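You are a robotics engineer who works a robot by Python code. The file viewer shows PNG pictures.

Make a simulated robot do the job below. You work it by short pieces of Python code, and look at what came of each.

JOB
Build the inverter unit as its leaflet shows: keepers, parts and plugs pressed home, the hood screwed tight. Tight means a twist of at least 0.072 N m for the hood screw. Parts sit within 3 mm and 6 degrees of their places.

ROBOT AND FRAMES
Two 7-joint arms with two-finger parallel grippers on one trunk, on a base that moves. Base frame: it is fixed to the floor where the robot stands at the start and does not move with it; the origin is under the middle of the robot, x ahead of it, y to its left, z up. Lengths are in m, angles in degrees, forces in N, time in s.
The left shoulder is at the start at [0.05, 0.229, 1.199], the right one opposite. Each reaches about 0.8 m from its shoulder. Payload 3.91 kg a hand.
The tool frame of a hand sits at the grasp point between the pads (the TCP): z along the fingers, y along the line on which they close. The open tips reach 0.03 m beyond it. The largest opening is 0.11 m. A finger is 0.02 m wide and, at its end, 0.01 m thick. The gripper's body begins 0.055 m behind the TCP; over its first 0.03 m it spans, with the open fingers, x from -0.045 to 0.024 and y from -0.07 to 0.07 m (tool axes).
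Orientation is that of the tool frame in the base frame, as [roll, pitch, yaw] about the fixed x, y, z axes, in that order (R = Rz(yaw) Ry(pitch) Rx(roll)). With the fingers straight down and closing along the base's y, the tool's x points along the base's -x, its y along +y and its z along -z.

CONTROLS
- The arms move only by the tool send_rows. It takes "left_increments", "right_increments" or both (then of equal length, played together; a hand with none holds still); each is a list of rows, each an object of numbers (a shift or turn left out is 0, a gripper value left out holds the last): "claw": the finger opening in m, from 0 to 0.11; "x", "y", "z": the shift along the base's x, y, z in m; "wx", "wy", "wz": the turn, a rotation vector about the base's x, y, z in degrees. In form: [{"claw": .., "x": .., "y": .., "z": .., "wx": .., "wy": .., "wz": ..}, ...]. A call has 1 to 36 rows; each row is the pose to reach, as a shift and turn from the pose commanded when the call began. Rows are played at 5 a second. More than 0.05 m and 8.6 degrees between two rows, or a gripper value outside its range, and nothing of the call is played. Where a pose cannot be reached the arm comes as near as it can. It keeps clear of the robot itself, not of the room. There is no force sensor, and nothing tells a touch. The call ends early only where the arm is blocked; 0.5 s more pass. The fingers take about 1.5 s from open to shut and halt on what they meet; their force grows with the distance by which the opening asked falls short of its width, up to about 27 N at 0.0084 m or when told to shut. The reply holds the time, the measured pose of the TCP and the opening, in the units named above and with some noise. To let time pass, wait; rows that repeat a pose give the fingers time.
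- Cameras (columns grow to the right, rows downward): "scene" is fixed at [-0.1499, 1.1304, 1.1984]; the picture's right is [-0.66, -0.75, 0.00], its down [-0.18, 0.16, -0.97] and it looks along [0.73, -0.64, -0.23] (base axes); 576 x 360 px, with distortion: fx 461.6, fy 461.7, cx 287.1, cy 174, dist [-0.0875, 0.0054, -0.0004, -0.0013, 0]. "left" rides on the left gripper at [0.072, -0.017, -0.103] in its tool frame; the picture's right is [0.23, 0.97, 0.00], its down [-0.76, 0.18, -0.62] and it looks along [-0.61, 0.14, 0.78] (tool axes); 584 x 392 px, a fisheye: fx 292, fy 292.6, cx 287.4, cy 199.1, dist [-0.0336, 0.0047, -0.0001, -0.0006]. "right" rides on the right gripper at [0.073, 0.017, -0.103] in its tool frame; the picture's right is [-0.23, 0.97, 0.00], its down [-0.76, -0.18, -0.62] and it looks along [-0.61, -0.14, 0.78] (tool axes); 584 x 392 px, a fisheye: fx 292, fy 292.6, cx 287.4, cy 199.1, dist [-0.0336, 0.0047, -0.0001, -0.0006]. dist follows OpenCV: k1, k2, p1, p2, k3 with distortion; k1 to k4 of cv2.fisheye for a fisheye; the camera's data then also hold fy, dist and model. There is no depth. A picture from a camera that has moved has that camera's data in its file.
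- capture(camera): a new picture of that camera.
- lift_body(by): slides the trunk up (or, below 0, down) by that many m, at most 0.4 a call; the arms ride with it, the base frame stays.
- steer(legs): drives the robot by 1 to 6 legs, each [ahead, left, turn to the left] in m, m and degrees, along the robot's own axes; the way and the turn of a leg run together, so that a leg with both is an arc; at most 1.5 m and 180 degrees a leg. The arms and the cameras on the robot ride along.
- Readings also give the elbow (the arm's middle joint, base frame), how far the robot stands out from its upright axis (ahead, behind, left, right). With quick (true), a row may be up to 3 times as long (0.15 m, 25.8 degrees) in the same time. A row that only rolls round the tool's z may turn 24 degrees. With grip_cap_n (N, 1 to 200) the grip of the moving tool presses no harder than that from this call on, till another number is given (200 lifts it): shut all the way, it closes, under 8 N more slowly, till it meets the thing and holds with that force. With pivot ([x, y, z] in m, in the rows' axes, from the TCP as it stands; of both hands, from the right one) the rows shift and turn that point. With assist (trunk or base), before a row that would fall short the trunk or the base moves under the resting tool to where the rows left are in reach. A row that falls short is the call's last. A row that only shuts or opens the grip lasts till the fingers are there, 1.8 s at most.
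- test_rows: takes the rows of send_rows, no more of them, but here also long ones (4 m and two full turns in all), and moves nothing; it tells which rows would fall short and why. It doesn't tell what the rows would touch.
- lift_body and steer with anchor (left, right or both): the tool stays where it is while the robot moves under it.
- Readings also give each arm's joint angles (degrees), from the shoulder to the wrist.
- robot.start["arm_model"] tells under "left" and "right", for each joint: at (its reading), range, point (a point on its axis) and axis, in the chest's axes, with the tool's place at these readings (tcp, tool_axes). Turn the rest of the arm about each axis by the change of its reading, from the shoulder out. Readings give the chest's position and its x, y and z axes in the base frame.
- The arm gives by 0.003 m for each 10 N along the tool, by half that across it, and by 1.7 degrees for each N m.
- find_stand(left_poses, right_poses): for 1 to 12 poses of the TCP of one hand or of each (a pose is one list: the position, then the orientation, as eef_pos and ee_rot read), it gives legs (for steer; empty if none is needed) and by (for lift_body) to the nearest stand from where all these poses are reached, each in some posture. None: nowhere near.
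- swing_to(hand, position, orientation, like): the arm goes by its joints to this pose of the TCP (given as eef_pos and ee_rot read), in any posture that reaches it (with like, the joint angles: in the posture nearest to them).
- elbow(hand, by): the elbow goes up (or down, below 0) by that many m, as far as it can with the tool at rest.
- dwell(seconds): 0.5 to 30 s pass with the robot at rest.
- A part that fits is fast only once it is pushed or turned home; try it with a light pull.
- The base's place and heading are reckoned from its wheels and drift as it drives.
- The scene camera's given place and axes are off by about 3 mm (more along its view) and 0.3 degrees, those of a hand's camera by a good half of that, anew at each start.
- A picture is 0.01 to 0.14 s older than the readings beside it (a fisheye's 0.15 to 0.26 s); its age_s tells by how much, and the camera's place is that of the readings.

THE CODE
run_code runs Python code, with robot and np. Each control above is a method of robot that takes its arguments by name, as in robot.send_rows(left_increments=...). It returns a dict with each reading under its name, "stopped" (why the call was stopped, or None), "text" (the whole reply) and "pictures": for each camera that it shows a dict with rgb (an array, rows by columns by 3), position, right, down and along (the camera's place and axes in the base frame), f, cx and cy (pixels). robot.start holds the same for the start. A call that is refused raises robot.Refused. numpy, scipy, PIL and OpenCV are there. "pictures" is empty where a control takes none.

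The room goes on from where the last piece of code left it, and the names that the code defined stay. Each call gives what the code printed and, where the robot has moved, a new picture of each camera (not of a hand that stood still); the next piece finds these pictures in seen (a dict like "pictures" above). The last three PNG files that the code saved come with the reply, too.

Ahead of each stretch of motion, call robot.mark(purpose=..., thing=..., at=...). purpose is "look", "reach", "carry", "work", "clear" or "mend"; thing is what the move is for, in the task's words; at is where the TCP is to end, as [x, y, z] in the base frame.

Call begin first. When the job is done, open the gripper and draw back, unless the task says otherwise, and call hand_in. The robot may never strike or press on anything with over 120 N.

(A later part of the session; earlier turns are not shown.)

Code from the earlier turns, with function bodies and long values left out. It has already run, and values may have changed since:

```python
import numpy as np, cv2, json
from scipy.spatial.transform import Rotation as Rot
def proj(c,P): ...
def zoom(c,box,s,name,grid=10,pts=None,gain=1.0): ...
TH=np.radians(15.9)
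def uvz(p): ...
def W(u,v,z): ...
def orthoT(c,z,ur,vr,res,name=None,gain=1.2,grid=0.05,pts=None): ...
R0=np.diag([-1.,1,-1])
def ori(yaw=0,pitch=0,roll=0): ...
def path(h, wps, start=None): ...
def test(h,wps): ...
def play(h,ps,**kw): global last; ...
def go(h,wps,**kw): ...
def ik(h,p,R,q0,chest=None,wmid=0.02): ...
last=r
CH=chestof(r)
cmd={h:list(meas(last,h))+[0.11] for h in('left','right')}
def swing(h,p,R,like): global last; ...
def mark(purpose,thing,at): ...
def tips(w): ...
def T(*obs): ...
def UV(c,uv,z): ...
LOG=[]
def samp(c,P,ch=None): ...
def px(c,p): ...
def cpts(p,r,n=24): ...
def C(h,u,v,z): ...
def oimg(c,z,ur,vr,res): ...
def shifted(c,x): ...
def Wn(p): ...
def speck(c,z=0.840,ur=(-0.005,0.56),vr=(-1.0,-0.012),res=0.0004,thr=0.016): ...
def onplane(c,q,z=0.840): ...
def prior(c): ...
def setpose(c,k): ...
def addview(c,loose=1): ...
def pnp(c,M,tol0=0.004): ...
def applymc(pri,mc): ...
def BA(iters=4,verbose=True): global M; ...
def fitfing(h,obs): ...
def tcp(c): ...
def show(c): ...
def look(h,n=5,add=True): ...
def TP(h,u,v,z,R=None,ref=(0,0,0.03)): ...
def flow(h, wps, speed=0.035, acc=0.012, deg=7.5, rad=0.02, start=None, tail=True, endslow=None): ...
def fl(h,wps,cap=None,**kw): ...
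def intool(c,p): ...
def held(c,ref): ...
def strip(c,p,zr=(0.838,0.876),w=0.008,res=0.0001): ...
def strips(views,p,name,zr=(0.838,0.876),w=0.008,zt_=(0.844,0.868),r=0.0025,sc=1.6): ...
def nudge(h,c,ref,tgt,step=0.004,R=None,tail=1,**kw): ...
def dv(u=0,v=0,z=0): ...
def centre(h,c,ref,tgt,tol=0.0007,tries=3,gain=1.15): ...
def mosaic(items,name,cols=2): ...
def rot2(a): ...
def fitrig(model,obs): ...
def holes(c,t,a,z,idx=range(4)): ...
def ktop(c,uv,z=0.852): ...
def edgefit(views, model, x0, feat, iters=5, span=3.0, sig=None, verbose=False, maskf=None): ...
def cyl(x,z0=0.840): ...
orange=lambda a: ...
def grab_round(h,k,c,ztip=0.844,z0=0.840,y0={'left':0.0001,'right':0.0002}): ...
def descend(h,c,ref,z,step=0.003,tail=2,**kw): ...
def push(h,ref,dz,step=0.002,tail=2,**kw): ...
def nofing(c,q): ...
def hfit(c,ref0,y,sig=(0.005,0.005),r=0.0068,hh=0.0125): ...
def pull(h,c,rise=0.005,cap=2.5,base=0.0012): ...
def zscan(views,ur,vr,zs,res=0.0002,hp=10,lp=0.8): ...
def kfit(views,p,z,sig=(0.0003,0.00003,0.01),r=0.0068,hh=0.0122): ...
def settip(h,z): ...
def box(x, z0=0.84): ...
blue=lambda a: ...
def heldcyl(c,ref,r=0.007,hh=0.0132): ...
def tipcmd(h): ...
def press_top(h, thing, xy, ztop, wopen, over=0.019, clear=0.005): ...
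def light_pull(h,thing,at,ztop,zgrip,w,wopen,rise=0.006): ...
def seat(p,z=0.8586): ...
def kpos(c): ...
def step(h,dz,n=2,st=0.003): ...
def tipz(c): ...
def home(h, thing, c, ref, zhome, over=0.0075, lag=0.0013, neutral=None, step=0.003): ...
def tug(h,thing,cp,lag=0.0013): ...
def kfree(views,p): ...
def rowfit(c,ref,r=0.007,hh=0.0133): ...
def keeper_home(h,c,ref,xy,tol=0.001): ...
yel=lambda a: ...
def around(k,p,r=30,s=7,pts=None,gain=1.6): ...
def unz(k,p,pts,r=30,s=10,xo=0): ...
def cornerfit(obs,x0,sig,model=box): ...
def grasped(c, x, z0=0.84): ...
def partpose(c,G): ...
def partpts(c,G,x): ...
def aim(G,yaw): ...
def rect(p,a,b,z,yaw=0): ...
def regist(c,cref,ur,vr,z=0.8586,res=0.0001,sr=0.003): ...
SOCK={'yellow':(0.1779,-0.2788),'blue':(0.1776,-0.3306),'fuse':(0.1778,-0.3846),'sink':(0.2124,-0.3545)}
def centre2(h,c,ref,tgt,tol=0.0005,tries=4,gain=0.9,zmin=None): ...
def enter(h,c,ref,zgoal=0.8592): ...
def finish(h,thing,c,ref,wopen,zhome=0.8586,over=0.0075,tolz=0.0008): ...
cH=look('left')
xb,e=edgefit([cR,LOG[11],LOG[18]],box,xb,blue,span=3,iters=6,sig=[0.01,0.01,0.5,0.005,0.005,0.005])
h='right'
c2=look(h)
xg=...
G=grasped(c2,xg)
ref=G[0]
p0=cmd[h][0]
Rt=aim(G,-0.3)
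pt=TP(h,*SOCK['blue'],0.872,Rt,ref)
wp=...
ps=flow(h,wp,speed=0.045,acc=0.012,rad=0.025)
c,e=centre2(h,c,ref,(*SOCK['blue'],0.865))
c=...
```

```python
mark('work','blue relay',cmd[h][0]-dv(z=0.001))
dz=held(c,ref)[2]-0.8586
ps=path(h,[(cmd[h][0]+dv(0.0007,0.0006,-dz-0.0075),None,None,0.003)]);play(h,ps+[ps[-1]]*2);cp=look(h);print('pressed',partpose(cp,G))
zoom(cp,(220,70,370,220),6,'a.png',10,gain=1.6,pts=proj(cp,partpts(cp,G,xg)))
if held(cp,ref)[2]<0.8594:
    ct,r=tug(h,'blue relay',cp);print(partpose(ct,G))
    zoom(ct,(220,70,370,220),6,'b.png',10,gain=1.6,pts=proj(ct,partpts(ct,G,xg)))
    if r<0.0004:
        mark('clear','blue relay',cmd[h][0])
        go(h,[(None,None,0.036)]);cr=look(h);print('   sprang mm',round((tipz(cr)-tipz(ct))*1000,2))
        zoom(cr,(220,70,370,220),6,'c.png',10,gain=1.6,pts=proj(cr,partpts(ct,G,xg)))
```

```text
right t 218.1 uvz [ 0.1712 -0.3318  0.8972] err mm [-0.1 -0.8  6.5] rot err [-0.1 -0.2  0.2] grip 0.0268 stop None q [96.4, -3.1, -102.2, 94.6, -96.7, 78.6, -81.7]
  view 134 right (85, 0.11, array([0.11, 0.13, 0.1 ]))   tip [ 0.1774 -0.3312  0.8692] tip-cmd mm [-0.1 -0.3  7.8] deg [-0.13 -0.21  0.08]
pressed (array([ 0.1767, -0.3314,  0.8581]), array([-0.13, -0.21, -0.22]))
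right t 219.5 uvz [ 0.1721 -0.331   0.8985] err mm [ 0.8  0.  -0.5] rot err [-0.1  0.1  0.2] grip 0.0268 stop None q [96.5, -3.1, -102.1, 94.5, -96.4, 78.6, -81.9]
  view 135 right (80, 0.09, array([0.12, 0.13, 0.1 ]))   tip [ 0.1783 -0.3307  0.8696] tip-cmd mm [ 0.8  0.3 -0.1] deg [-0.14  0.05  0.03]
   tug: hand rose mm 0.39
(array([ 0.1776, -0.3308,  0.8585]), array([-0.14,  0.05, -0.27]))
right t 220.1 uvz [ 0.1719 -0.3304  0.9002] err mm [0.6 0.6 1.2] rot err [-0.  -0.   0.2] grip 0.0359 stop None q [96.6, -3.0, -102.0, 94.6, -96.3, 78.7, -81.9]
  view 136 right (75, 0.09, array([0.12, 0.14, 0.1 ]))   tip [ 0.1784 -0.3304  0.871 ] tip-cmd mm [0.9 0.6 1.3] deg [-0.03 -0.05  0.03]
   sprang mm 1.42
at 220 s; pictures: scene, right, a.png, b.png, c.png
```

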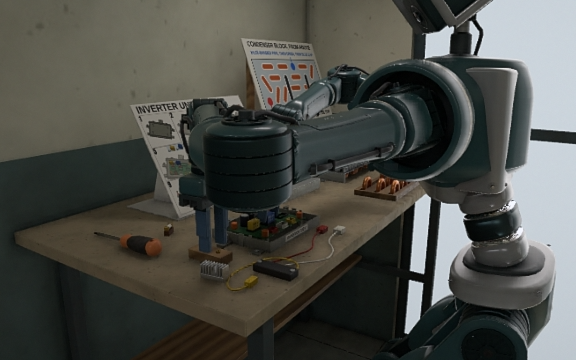

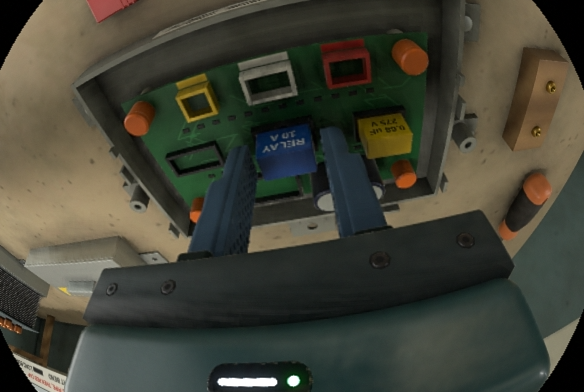

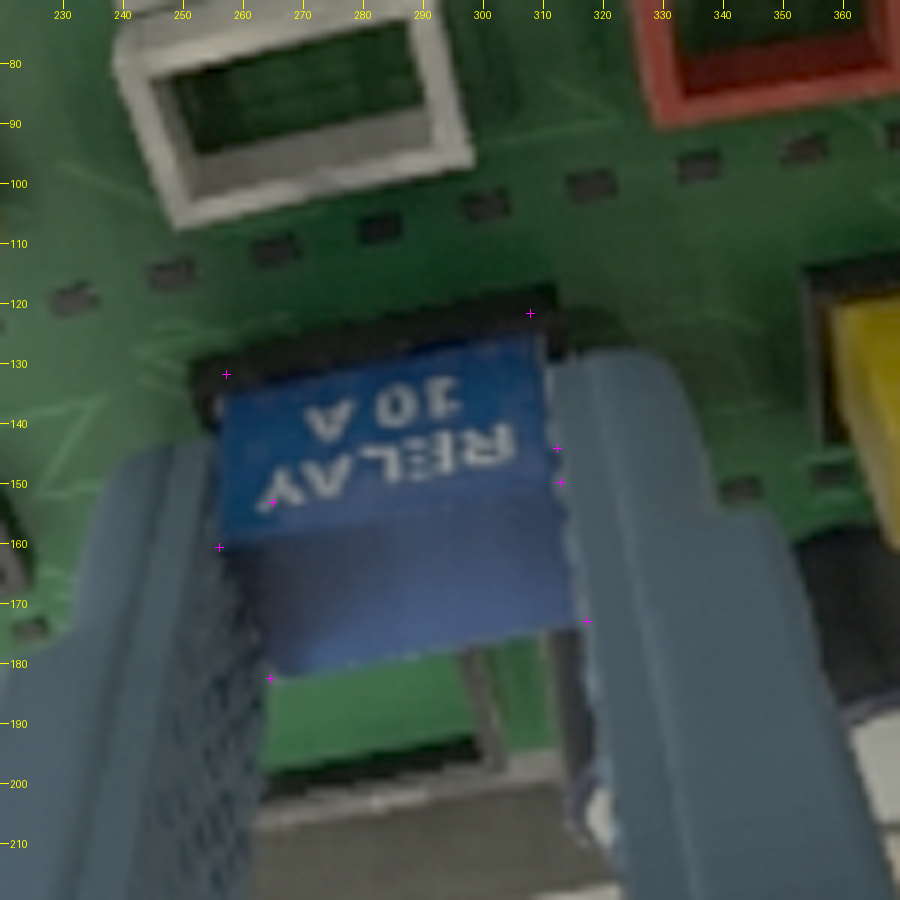

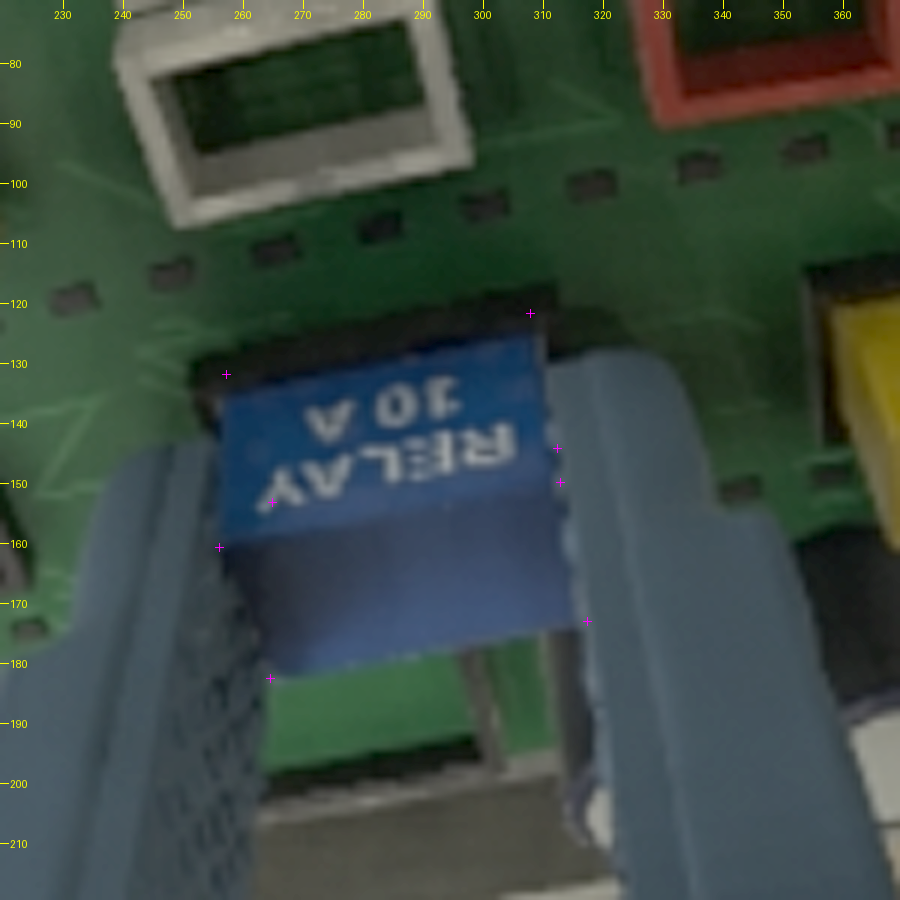

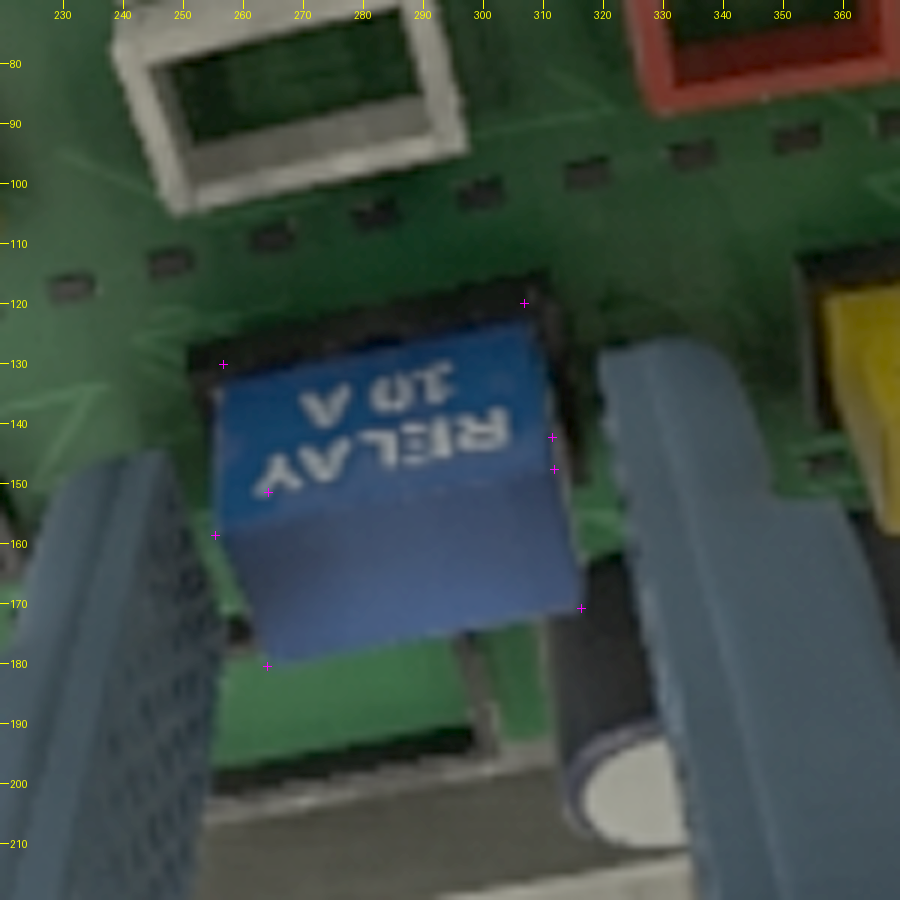

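```python
h='right'
Rw=ori(-90,0);pw=TP(h,0.30,-0.63,0.96,Rw)
wp=[(cmd[h][0]+dv(z=0.06),None,None),(pw,Rw,0.04)]
test(h,wp)
print(ik(h,TP(h,0.32,-0.62,0.87,Rw),Rw,last['right_joint angles']), ik(h,TP(h,0.2,-0.33,0.90,ori(90)),ori(90),[96,-3,-102,94,-96,78,-170]))
print(ik(h,TP(h,0.32,-0.62,0.87,ori(90)),ori(90),[96,40,-102,94,-96,78,140]), ik(h,TP(h,0.2,-0.33,0.90,ori(-90)),ori(-90),[96,-3,-102,94,-96,78,0]))
print(CH)
around(cH,(0.125,-0.094,0.855),50,9).save('a.png')
mosaic([orthoT(LOG[i],0.8628,(0.19,0.235),(-0.39,-0.32),0.0001,grid=0.01,gain=1.8) for i in (119,120,121,130)],'b.png',2)
```

```text
every row is in reach
(array([  93.,   35., -100.,   83.,  -86.,   82.,  -43.]), 0.0) (array([  95.,   -1.,  -96.,   90.,  -90.,   83., -172.]), 3.6)
(array([  94.,   35., -101.,   83.,  -86.,   82.,  137.]), 0.0) (array([  99.,   -3., -100.,   81.,  -80.,   81.,   -7.]), 0.0)
(array([0.2422, 0.3103, 1.1183]), array([[ 9.62039243e-01, -2.72911136e-01, -8.44581277e-05],
       [ 2.72911126e-01,  9.62039243e-01, -1.11749797e-04],
       [ 1.11749797e-04,  8.44581277e-05,  9.99999990e-01]]))
at 220 s; pictures: scene, a.png, b.png
```

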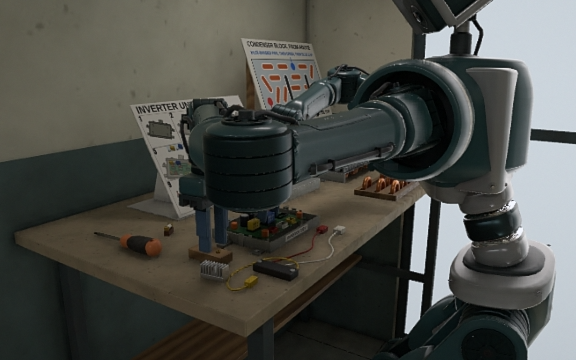

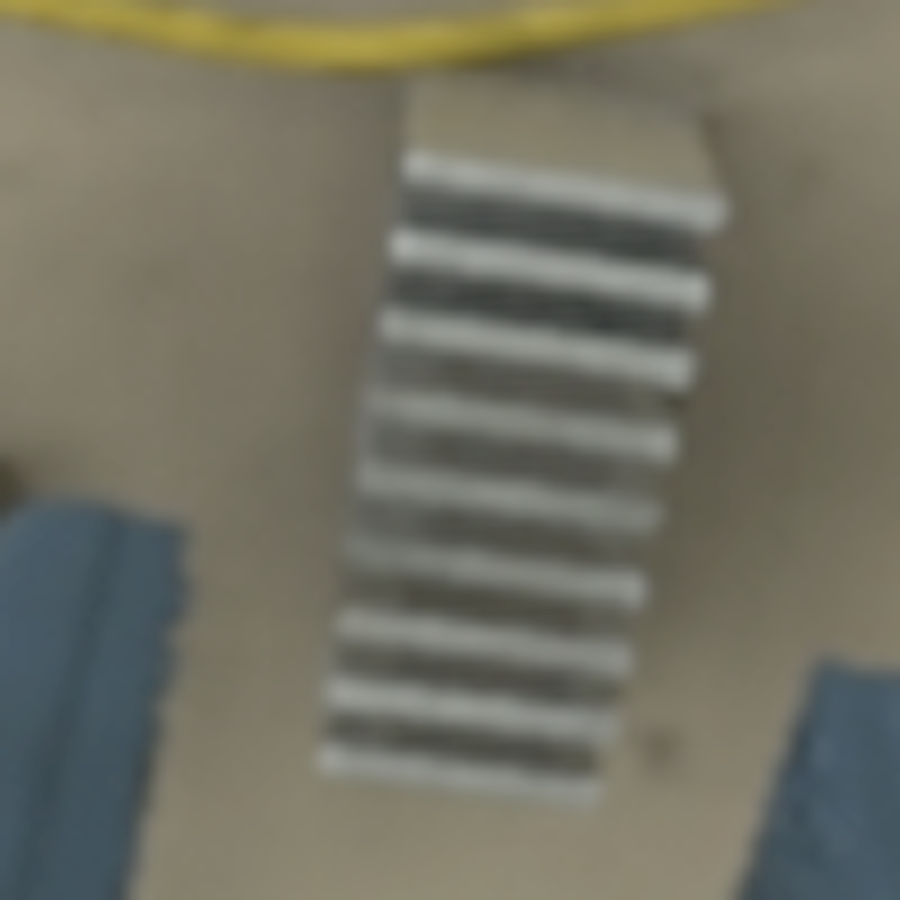

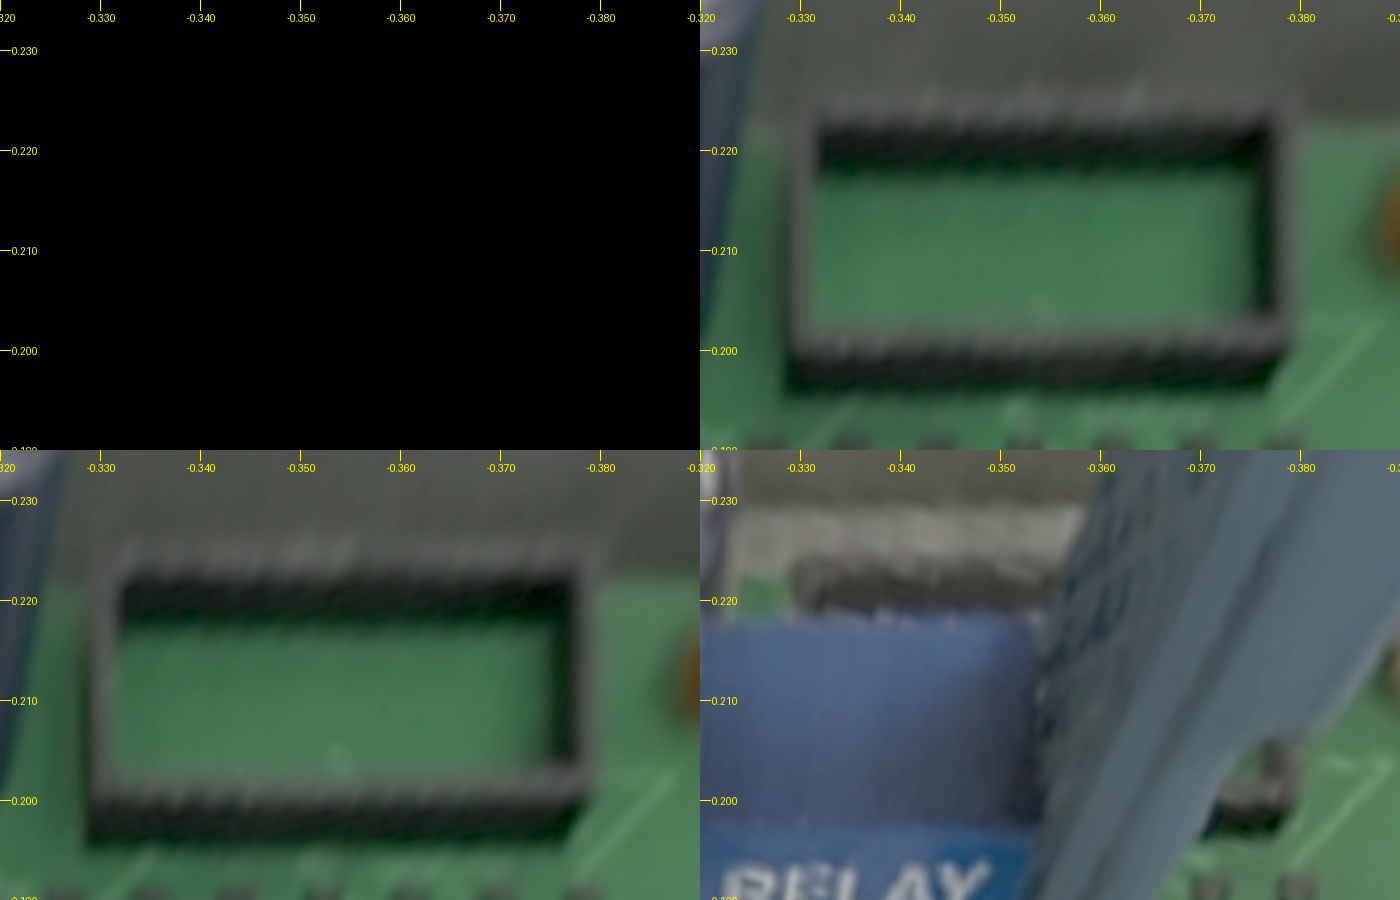

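```python
h='right'
Rw=ori(90,0);pw=TP(h,0.315,-0.625,0.95,Rw)
mark('clear','blue relay',cmd[h][0]+dv(v=-0.06,z=0.10))
fl(h,[(cmd[h][0]+dv(z=0.05),None,None),(cmd[h][0]+dv(v=-0.06,z=0.10),ori(-10,0),None)],speed=0.04,tail=False)
mark('reach','hood',pw)
swing(h,pw,Rw,[94,35,-101,83,-86,82,137])
robot.dwell(seconds=0.5)
cHood=look(h)
zoom(cHood,(0,0,584,392),2,'a.png',50,gain=1.3)
```

```text
right t 222.0 uvz [ 0.1728 -0.3905  0.9983] err mm [ 1.5  0.5 -0.7] rot err [-0.   0.1  0.4] grip 0.0359 stop None q [102.4, 8.9, -90.6, 96.7, -77.7, 89.9, -82.7]
right t 226.8 uvz [ 0.3157 -0.6252  0.9797] err mm [0.7 0.8 0.7] rot err [ 0.2 -0.  -0.1] grip 0.0359 stop None q [100.7, 36.8, -97.3, 83.9, -81.4, 89.9, 136.6]
  view 137 right (72, 0.11, array([0.27, 0.29, 0.33]))   tip [ 0.3154 -0.6263  0.9496] tip-cmd mm [ 0.4 -0.3  0.6] deg [ 0.18 -0.2  -0.17]
at 227 s; pictures: scene, right, a.png
```

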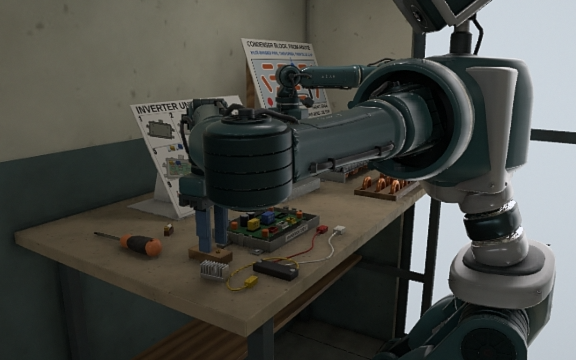

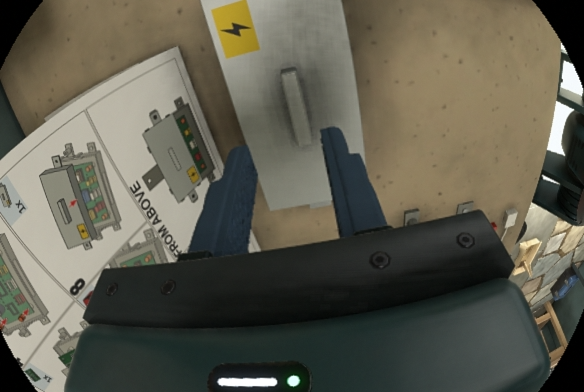

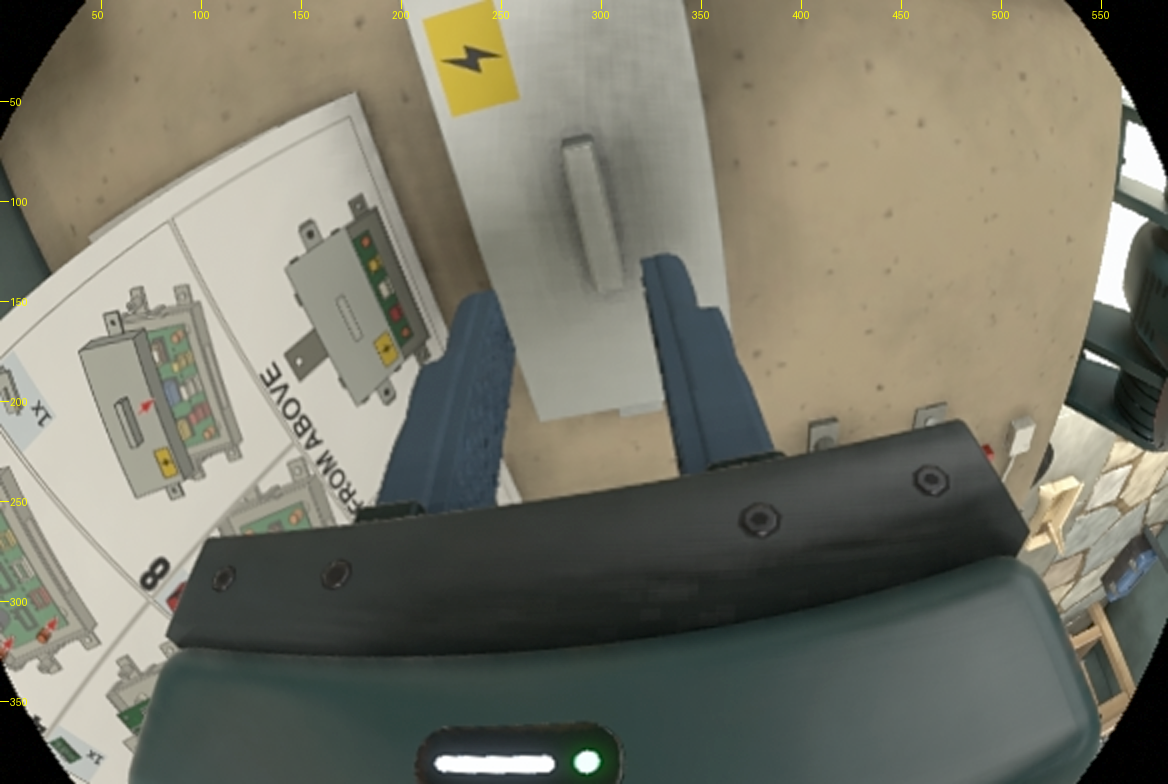

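```python
def best(p,n=8,since=0,maxr=230):
    out=[]
    for i,k in enumerate(LOG):
        if i<since: continue
        q=px(k,p);d=np.linalg.norm(W(*p)-k['position'])
        lim=(205+(q[0]-90)*0.12) if k['h']=='left' else (255-(q[0]-100)*0.12)
        if 10<q[0]<574 and 8<q[1]<lim-8 and np.hypot(q[0]-287,q[1]-199)<305: out.append((round(d,3),i,k['h'],q.round(0)))
    return sorted(out,key=lambda x:x[0])[:n]
for b in best((0.125,-0.094,0.855),20): print(b,uvz(LOG[b[1]]['position']))
zoom(cH,(262,65,327,165),9,'a.png',5,gain=1.5)
```

```text
(np.float64(0.12), 74, 'left', array([315.,  25.])) [ 0.1192 -0.106   0.9747]
(np.float64(0.151), 20, 'left', array([192., 167.])) [ 0.0397 -0.0644  0.9758]
(np.float64(0.151), 21, 'left', array([190., 168.])) [ 0.0393 -0.0636  0.9753]
(np.float64(0.18), 30, 'left', array([314.,  20.])) [ 0.1189 -0.1103  1.034 ]
(np.float64(0.185), 19, 'left', array([206., 135.])) [ 0.038  -0.0632  1.015 ]
(np.float64(0.186), 127, 'left', array([288., 118.])) [ 0.0569 -0.1168  1.0267]
(np.float64(0.226), 29, 'left', array([569., 103.])) [ 0.1478 -0.2796  0.982 ]
(np.float64(0.234), 124, 'left', array([565., 156.])) [ 0.0626 -0.295   0.9579]
(np.float64(0.235), 24, 'left', array([517., 194.])) [ 0.0668 -0.2812  0.9836]
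(np.float64(0.235), 123, 'left', array([563., 152.])) [ 0.0632 -0.2946  0.9618]
(np.float64(0.235), 125, 'left', array([564., 156.])) [ 0.063  -0.295   0.9593]
(np.float64(0.235), 126, 'left', array([563., 155.])) [ 0.0631 -0.2948  0.9605]
(np.float64(0.236), 103, 'left', array([ 20., 174.])) [0.2938 0.0202 0.9734]
(np.float64(0.237), 121, 'left', array([560., 148.])) [ 0.063  -0.2948  0.9655]
(np.float64(0.238), 28, 'left', array([551.,  92.])) [ 0.147  -0.2796  1.0018]
(np.float64(0.238), 122, 'left', array([560., 148.])) [ 0.063  -0.295   0.9657]
(np.float64(0.24), 27, 'left', array([548.,  94.])) [ 0.1443 -0.28    1.0051]
(np.float64(0.242), 120, 'left', array([559., 144.])) [ 0.0629 -0.2974  0.9705]
(np.float64(0.247), 23, 'left', array([504., 177.])) [ 0.0676 -0.2813  1.0047]
(np.float64(0.248), 22, 'left', array([502., 170.])) [ 0.0706 -0.2801  1.0102]
at 227 s; pictures: a.png
```

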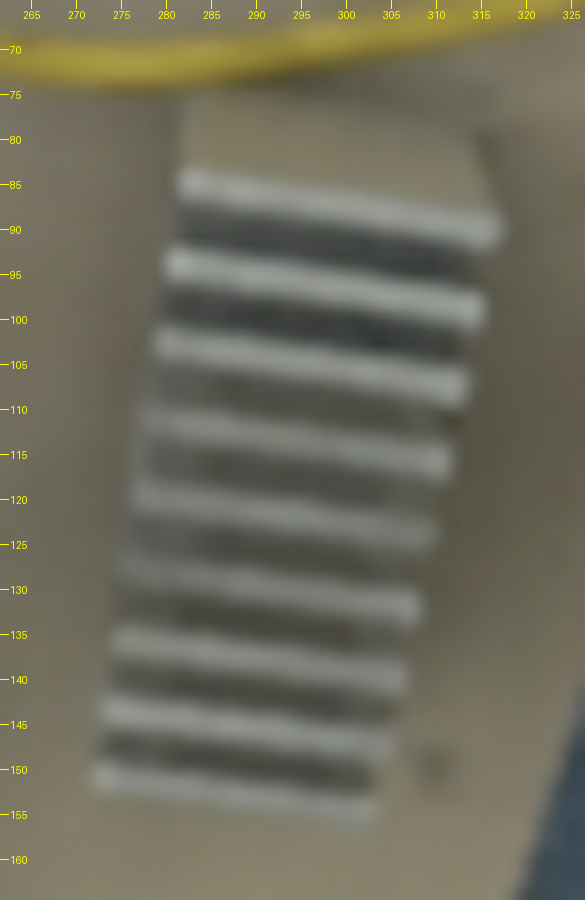

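```python
xs0=np.array([0.125,-0.094,np.radians(5),0.0228,0.0098,0.023])
xs=cornerfit([(cH,[(281.4,83.0),(317.7,88.2),(271.6,152.6),(303.2,156.4),(314.4,79.3),(282.3,74.3)])],xs0,[0.003,0.003,0.1,0.002,0.002,0.004])
ims=[]
for i in (127,74,20,19,120,24):
    k=LOG[i];ims.append(around(k,(xs[0],xs[1],0.852),45 if i in(127,20,19) else (65 if i==74 else 30),5 if i in(127,20,19) else (3 if i==74 else 7),pts=proj(k,box(xs))))
mosaic(ims,'a.png',3)
```

```text
[ 0.1241 -0.0907  0.1691  0.0237  0.0106  0.021 ] 9.7 0.33
at 227 s; pictures: a.png
```

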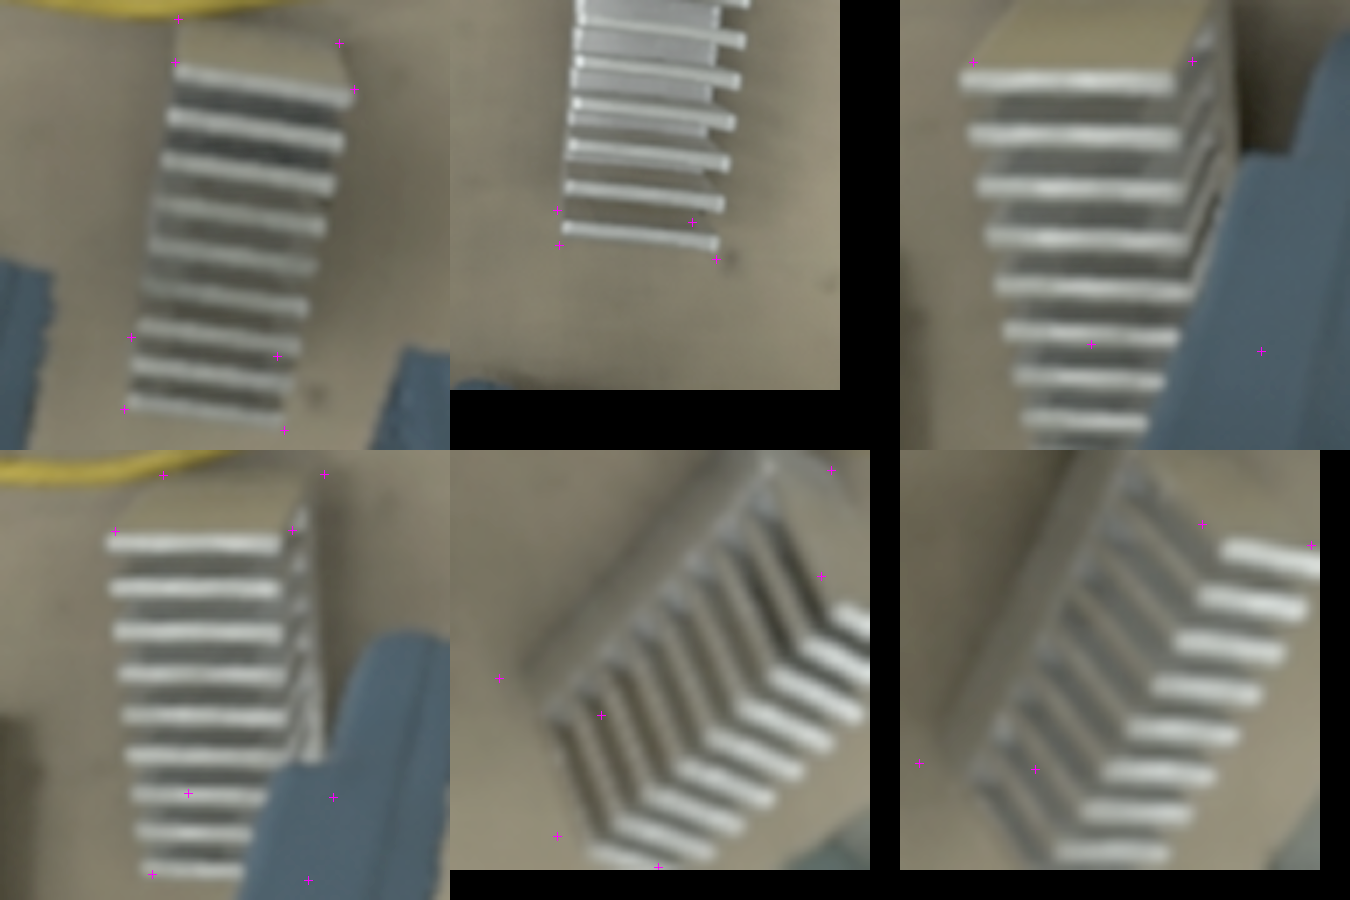

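```python
def ar2px(k,p,r,s,XY,off=(0,0)):
    q=np.clip(px(k,p),[r,r],[584-r,392-r]);x0=(q-r).astype(int)
    return [tuple(x0+(np.array(a)-np.array(off))/s-0.5) for a in XY]
pc=(xs[0],xs[1],0.852)
obs=[(cH,[(281.4,83.0),(317.7,88.2),(271.6,152.6),(303.2,156.4),(314.4,79.3)]),
 (LOG[74],ar2px(LOG[74],pc,65,3,[(562,233),(718,250)],(450,0))),
 (LOG[20],ar2px(LOG[20],pc,45,5,[(961,70),(1172,71)],(900,0))),
 (LOG[19],ar2px(LOG[19],pc,45,5,[(106,534),(279,535),(141,876)],(0,450))),
 (LOG[120],ar2px(LOG[120],pc,30,7,[(588,858),(846,603)],(450,450))),
 (LOG[24],ar2px(LOG[24],pc,30,7,[(1227,538),(1052,860),(1168,862)],(900,450)))]
xs=cornerfit(obs,np.array([0.1235,-0.0915,0.169,0.0228,0.0102,0.027]),[0.003,0.003,0.1,0.002,0.002,0.004])
ims=[]
for i in (127,74,20,19,120,24):
    k=LOG[i];ims.append(around(k,pc,45 if i in(127,20,19) else (65 if i==74 else 45),5 if i !=74 else 3,pts=proj(k,box(xs))))
mosaic(ims,'a.png',3)
mosaic([orthoT(LOG[i],0.8628,(0.195,0.23),(-0.385,-0.325),0.0001,grid=0.01,gain=1.8,pts=[uvz(p) for p in rect(SOCK['sink'],xs[4],xs[3],0.8628,0.1)]) for i in (120,121)],'b.png',2)
```

```text
[ 0.1221 -0.0913  0.1698  0.0226  0.0102  0.0249] 9.7 4.65
at 227 s; pictures: a.png, b.png
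```

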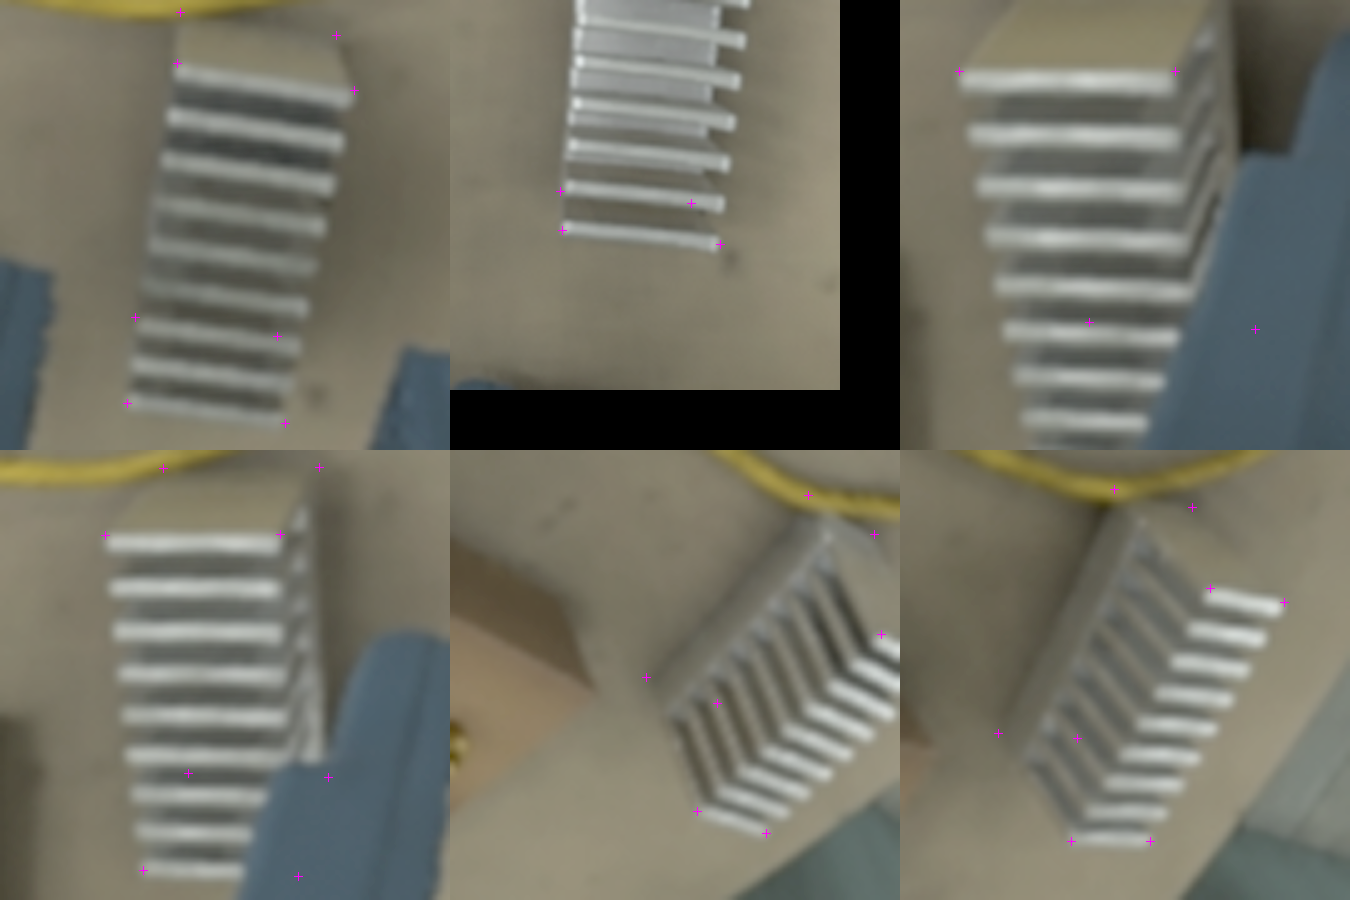

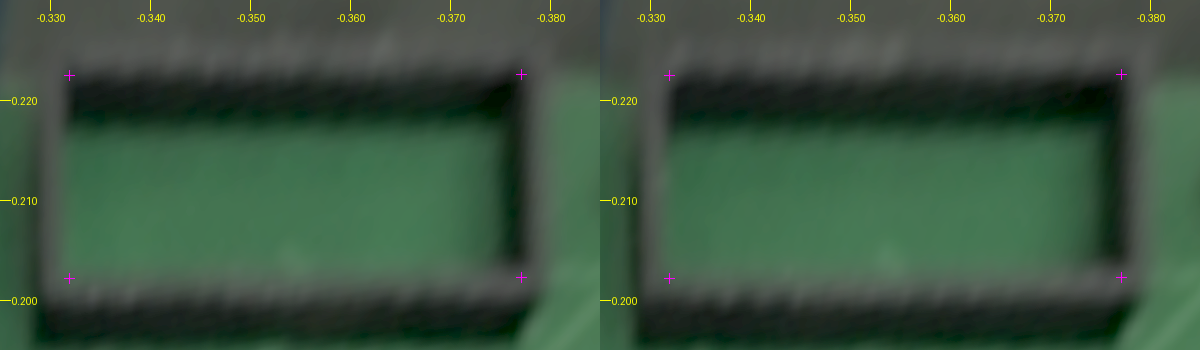

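```python
h='left'
Rg=ori(9.7,0);pg=TP(h,xs[0],xs[1],0.851,Rg)
mark('reach','heat sink',pg)
ps=flow(h,[(pg+dv(z=0.022),Rg,None),(pg,Rg,None)],speed=0.02,acc=0.008,rad=0.01);play(h,ps+[ps[-1]])
cg=look(h)
zoom(cg,(220,70,370,220),6,'a.png',10,gain=1.4,pts=proj(cg,box(xs)))
```

```text
left t 229.0 uvz [ 0.1217 -0.0917  0.8806] err mm [-1.4  0.4 -0.4] rot err [-0.2 -0.1 -0.1] grip 0.0341 stop None q [62.4, 82.6, -71.3, 127.1, 82.1, -85.1, 54.1]
  view 138 left (21, 0.12, array([0.22, 0.26, 0.16]))   tip [ 0.1213 -0.0934  0.8506] tip-cmd mm [-1.8 -1.3 -0.4] deg [-0.12  0.05  0.04]
at 229 s; pictures: scene, left, a.png
```

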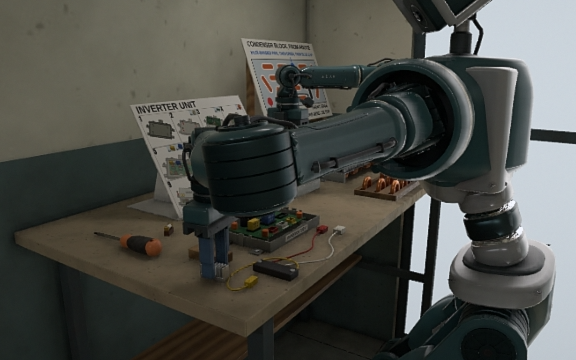

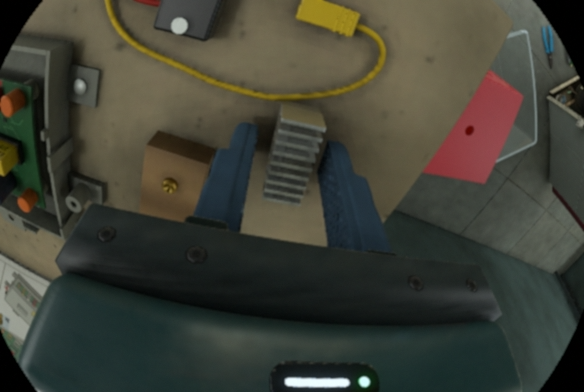

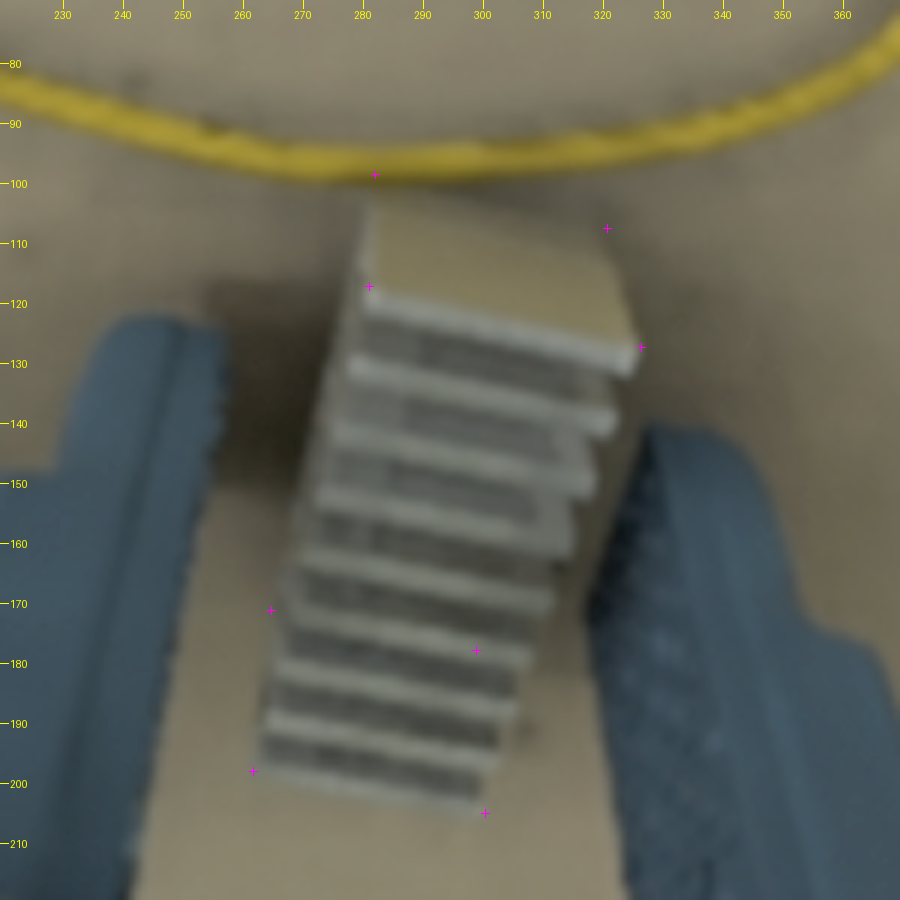

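```python
go(h,[(cmd[h][0]+dv(0.0003,0.0015,0.0),None,0.028),(None,None,0.0),(None,None,None)])
c2=look(h)
zoom(c2,(240,90,360,215),8,'a.png',5,gain=1.4,pts=proj(c2,box(xs)))
```

```text
left t 229.9 uvz [ 0.1219 -0.0912  0.8809] err mm [-1.5 -0.6 -0.1] rot err [-0.2 -0.1 -0.1] grip 0.0189 stop None q [62.4, 82.7, -71.3, 127.0, 82.1, -85.0, 53.8]
  view 139 left (22, 0.09, array([0.21, 0.26, 0.16]))   tip [ 0.1216 -0.0919  0.8505] tip-cmd mm [-1.7 -1.3 -0.5] deg [-0.12  0.05  0.03]
at 230 s; pictures: scene, left, a.png
```

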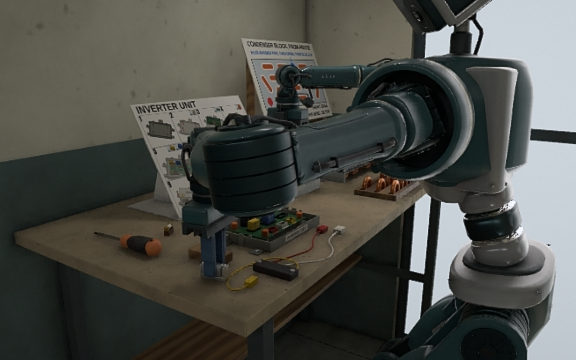

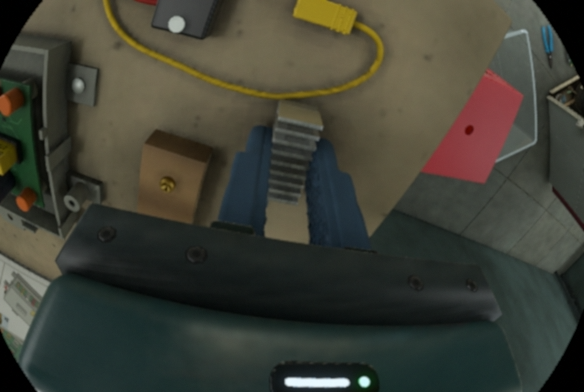

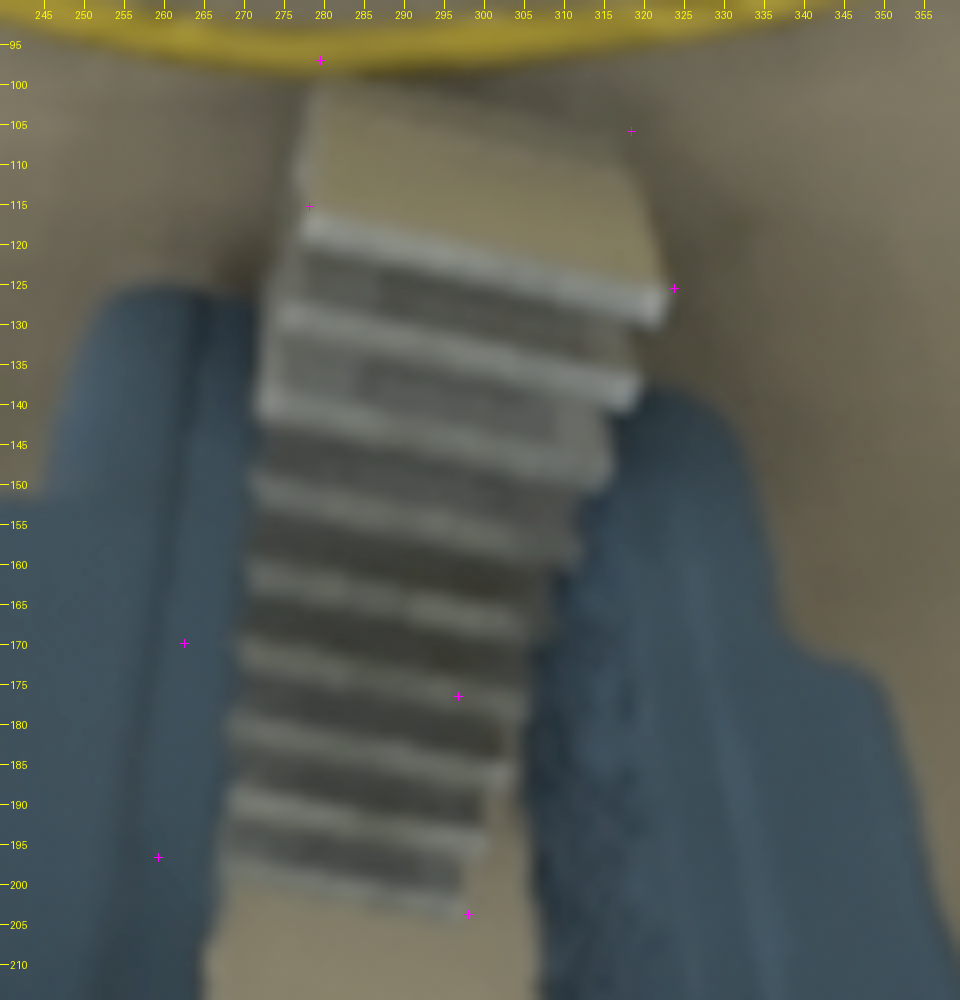

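```python
xg=cornerfit([(c2,[(277.5,115.5),(323.0,125.8),(297.3,204.3)])],xs,[0.001,0.001,0.005,0.0002,0.0002,0.0002])
G=grasped(c2,xg);ref=G[0];print(ref*1000)
Rt=aim(G,-90+0.1);p0=cmd[h][0].copy();pt=TP(h,*SOCK['sink'],0.873,Rt,ref)
wp=[(p0+dv(z=0.07),ori(0),None),(pt+dv(z=0.04),Rt,None),(pt,Rt,None)]
test(h,wp)
mark('carry','heat sink',pt)
ps=flow(h,wp,speed=0.04,acc=0.012,rad=0.02);play(h,ps+[ps[-1]])
c=look(h);print(partpose(c,G))
zoom(c,(220,70,370,220),6,'a.png',10,gain=1.6,pts=np.r_[proj(c,partpts(c,G,xg)),proj(c,rect(SOCK['sink'],0.0106,0.023,0.8628,0.1))])
```

```text
[ 0.1224 -0.0915  0.1697  0.0227  0.0102  0.0249] 9.7 0.14
[-0.80207785  0.28519411 40.53927175]
every row is in reach
left t 234.2 uvz [ 0.212  -0.3538  0.9124] err mm [-1.2  0.7 -1.1] rot err [-0.3 -0.1  0.2] grip 0.0189 stop None q [77.9, 28.5, -78.1, 104.7, 81.4, -98.2, -15.1]
  view 140 left (39, 0.1, array([0.25, 0.21, 0.11]))   tip [ 0.2127 -0.3542  0.8829] tip-cmd mm [-0.5  0.3 -0.7] deg [-0.37  0.09  0.19]
(array([ 0.2129, -0.355 ,  0.8723]), array([ -0.36,  -0.22, -89.71]))
at 234 s; pictures: scene, left, a.png
```

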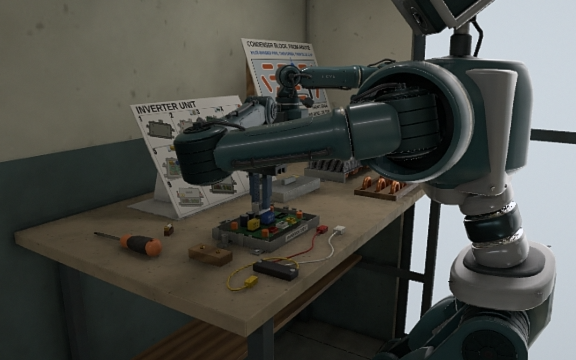

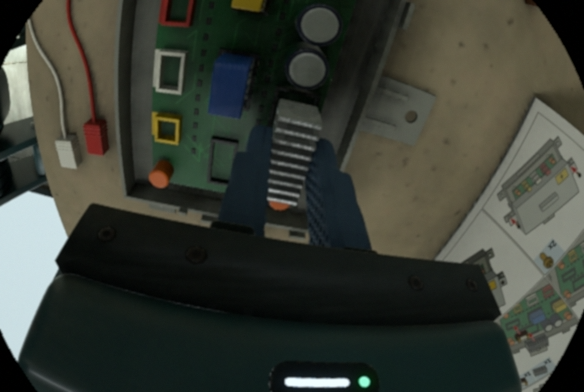

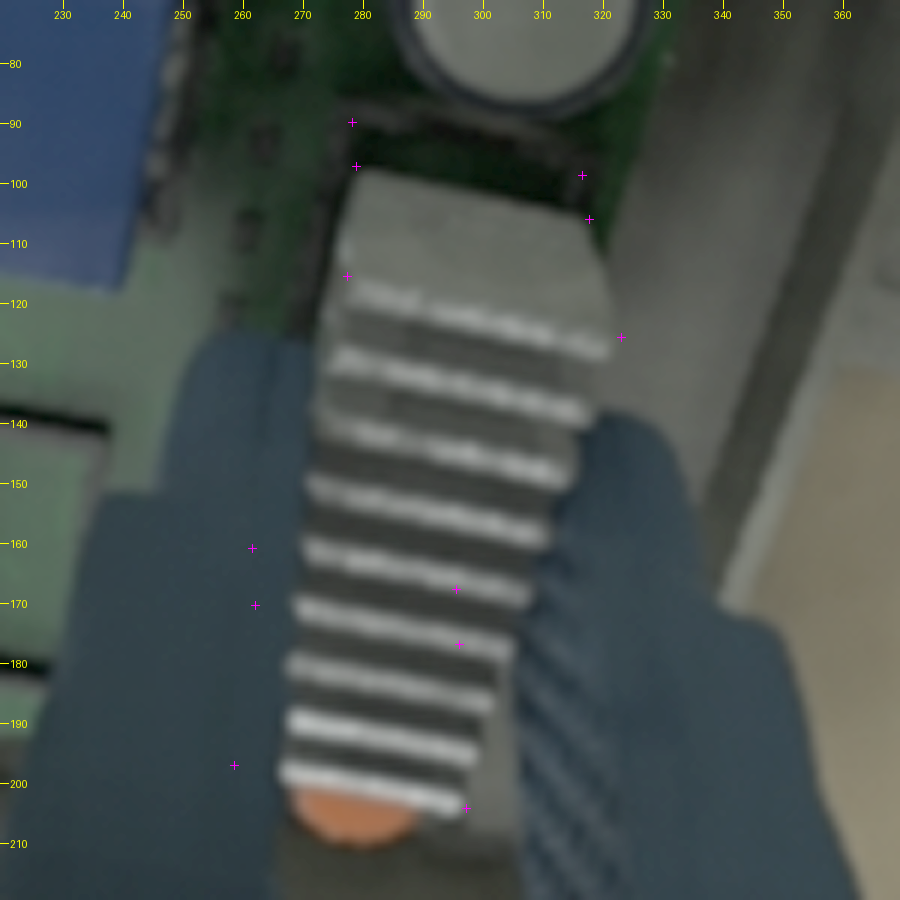

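```python
mark('carry','heat sink',TP(h,*SOCK['sink'],0.859,None,ref))
c,e=centre2(h,c,ref,(0.2122,-0.3544,0.865))
zoom(c,(220,70,370,220),6,'a.png',10,gain=1.6,pts=np.r_[proj(c,partpts(c,G,xg)),proj(c,rect(SOCK['sink'],0.0106,0.023,0.8628,0.1))])
if e<0.0006:
    c=enter(h,c,ref);print(partpose(c,G))
    zoom(c,(220,70,370,220),6,'b.png',10,gain=1.6,pts=proj(c,partpts(c,G,xg)))
```

```text
left t 235.1 uvz [ 0.2122 -0.3537  0.9064] err mm [-0.3  0.2  0.2] rot err [-0.3  0.   0.2] grip 0.0189 stop None q [77.2, 28.7, -78.5, 105.1, 80.8, -97.7, -15.0]
  view 141 left (43, 0.11, array([0.22, 0.19, 0.1 ]))   tip [ 0.2109 -0.3532  0.8763] tip-cmd mm [-1.5  0.7  0. ] deg [-0.35  0.14  0.21]
   miss mm [-1.   0.3  0.7]
left t 235.8 uvz [ 0.2123 -0.3537  0.9067] err mm [-1.1  0.2  0.5] rot err [-0.3 -0.1  0.2] grip 0.0189 stop None q [77.2, 28.7, -78.5, 105.1, 80.8, -97.7, -15.0]
  view 142 left (42, 0.09, array([0.22, 0.2 , 0.1 ]))   tip [ 0.2111 -0.3533  0.8766] tip-cmd mm [-2.2  0.7  0.3] deg [-0.37  0.11  0.21]
   miss mm [-0.8  0.3  1. ]
left t 236.5 uvz [ 0.2135 -0.3532  0.9057] err mm [-0.6  0.7 -0.5] rot err [-0.3 -0.1  0.2] grip 0.0189 stop None q [77.3, 28.6, -78.5, 104.7, 80.8, -97.7, -15.2]
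  view 143 left (44, 0.1, array([0.22, 0.2 , 0.1 ]))   tip [ 0.2125 -0.3536  0.8765] tip-cmd mm [-1.5  0.3  0.2] deg [-0.35  0.14  0.21]
   miss mm [0.6 0.  0.9]
left t 237.2 uvz [ 0.2135 -0.3539  0.9065] err mm [-0.1  0.   0.3] rot err [-0.3 -0.1  0.2] grip 0.0189 stop None q [77.3, 28.6, -78.4, 104.6, 80.8, -97.6, -15.4]
  view 144 left (45, 0.12, array([0.23, 0.19, 0.11]))   tip [ 0.2129 -0.3532  0.8765] tip-cmd mm [-0.6  0.7  0.3] deg [-0.37  0.12  0.17]
   miss mm [1.  0.3 1. ]
at 237 s; pictures: scene, left, a.png
```

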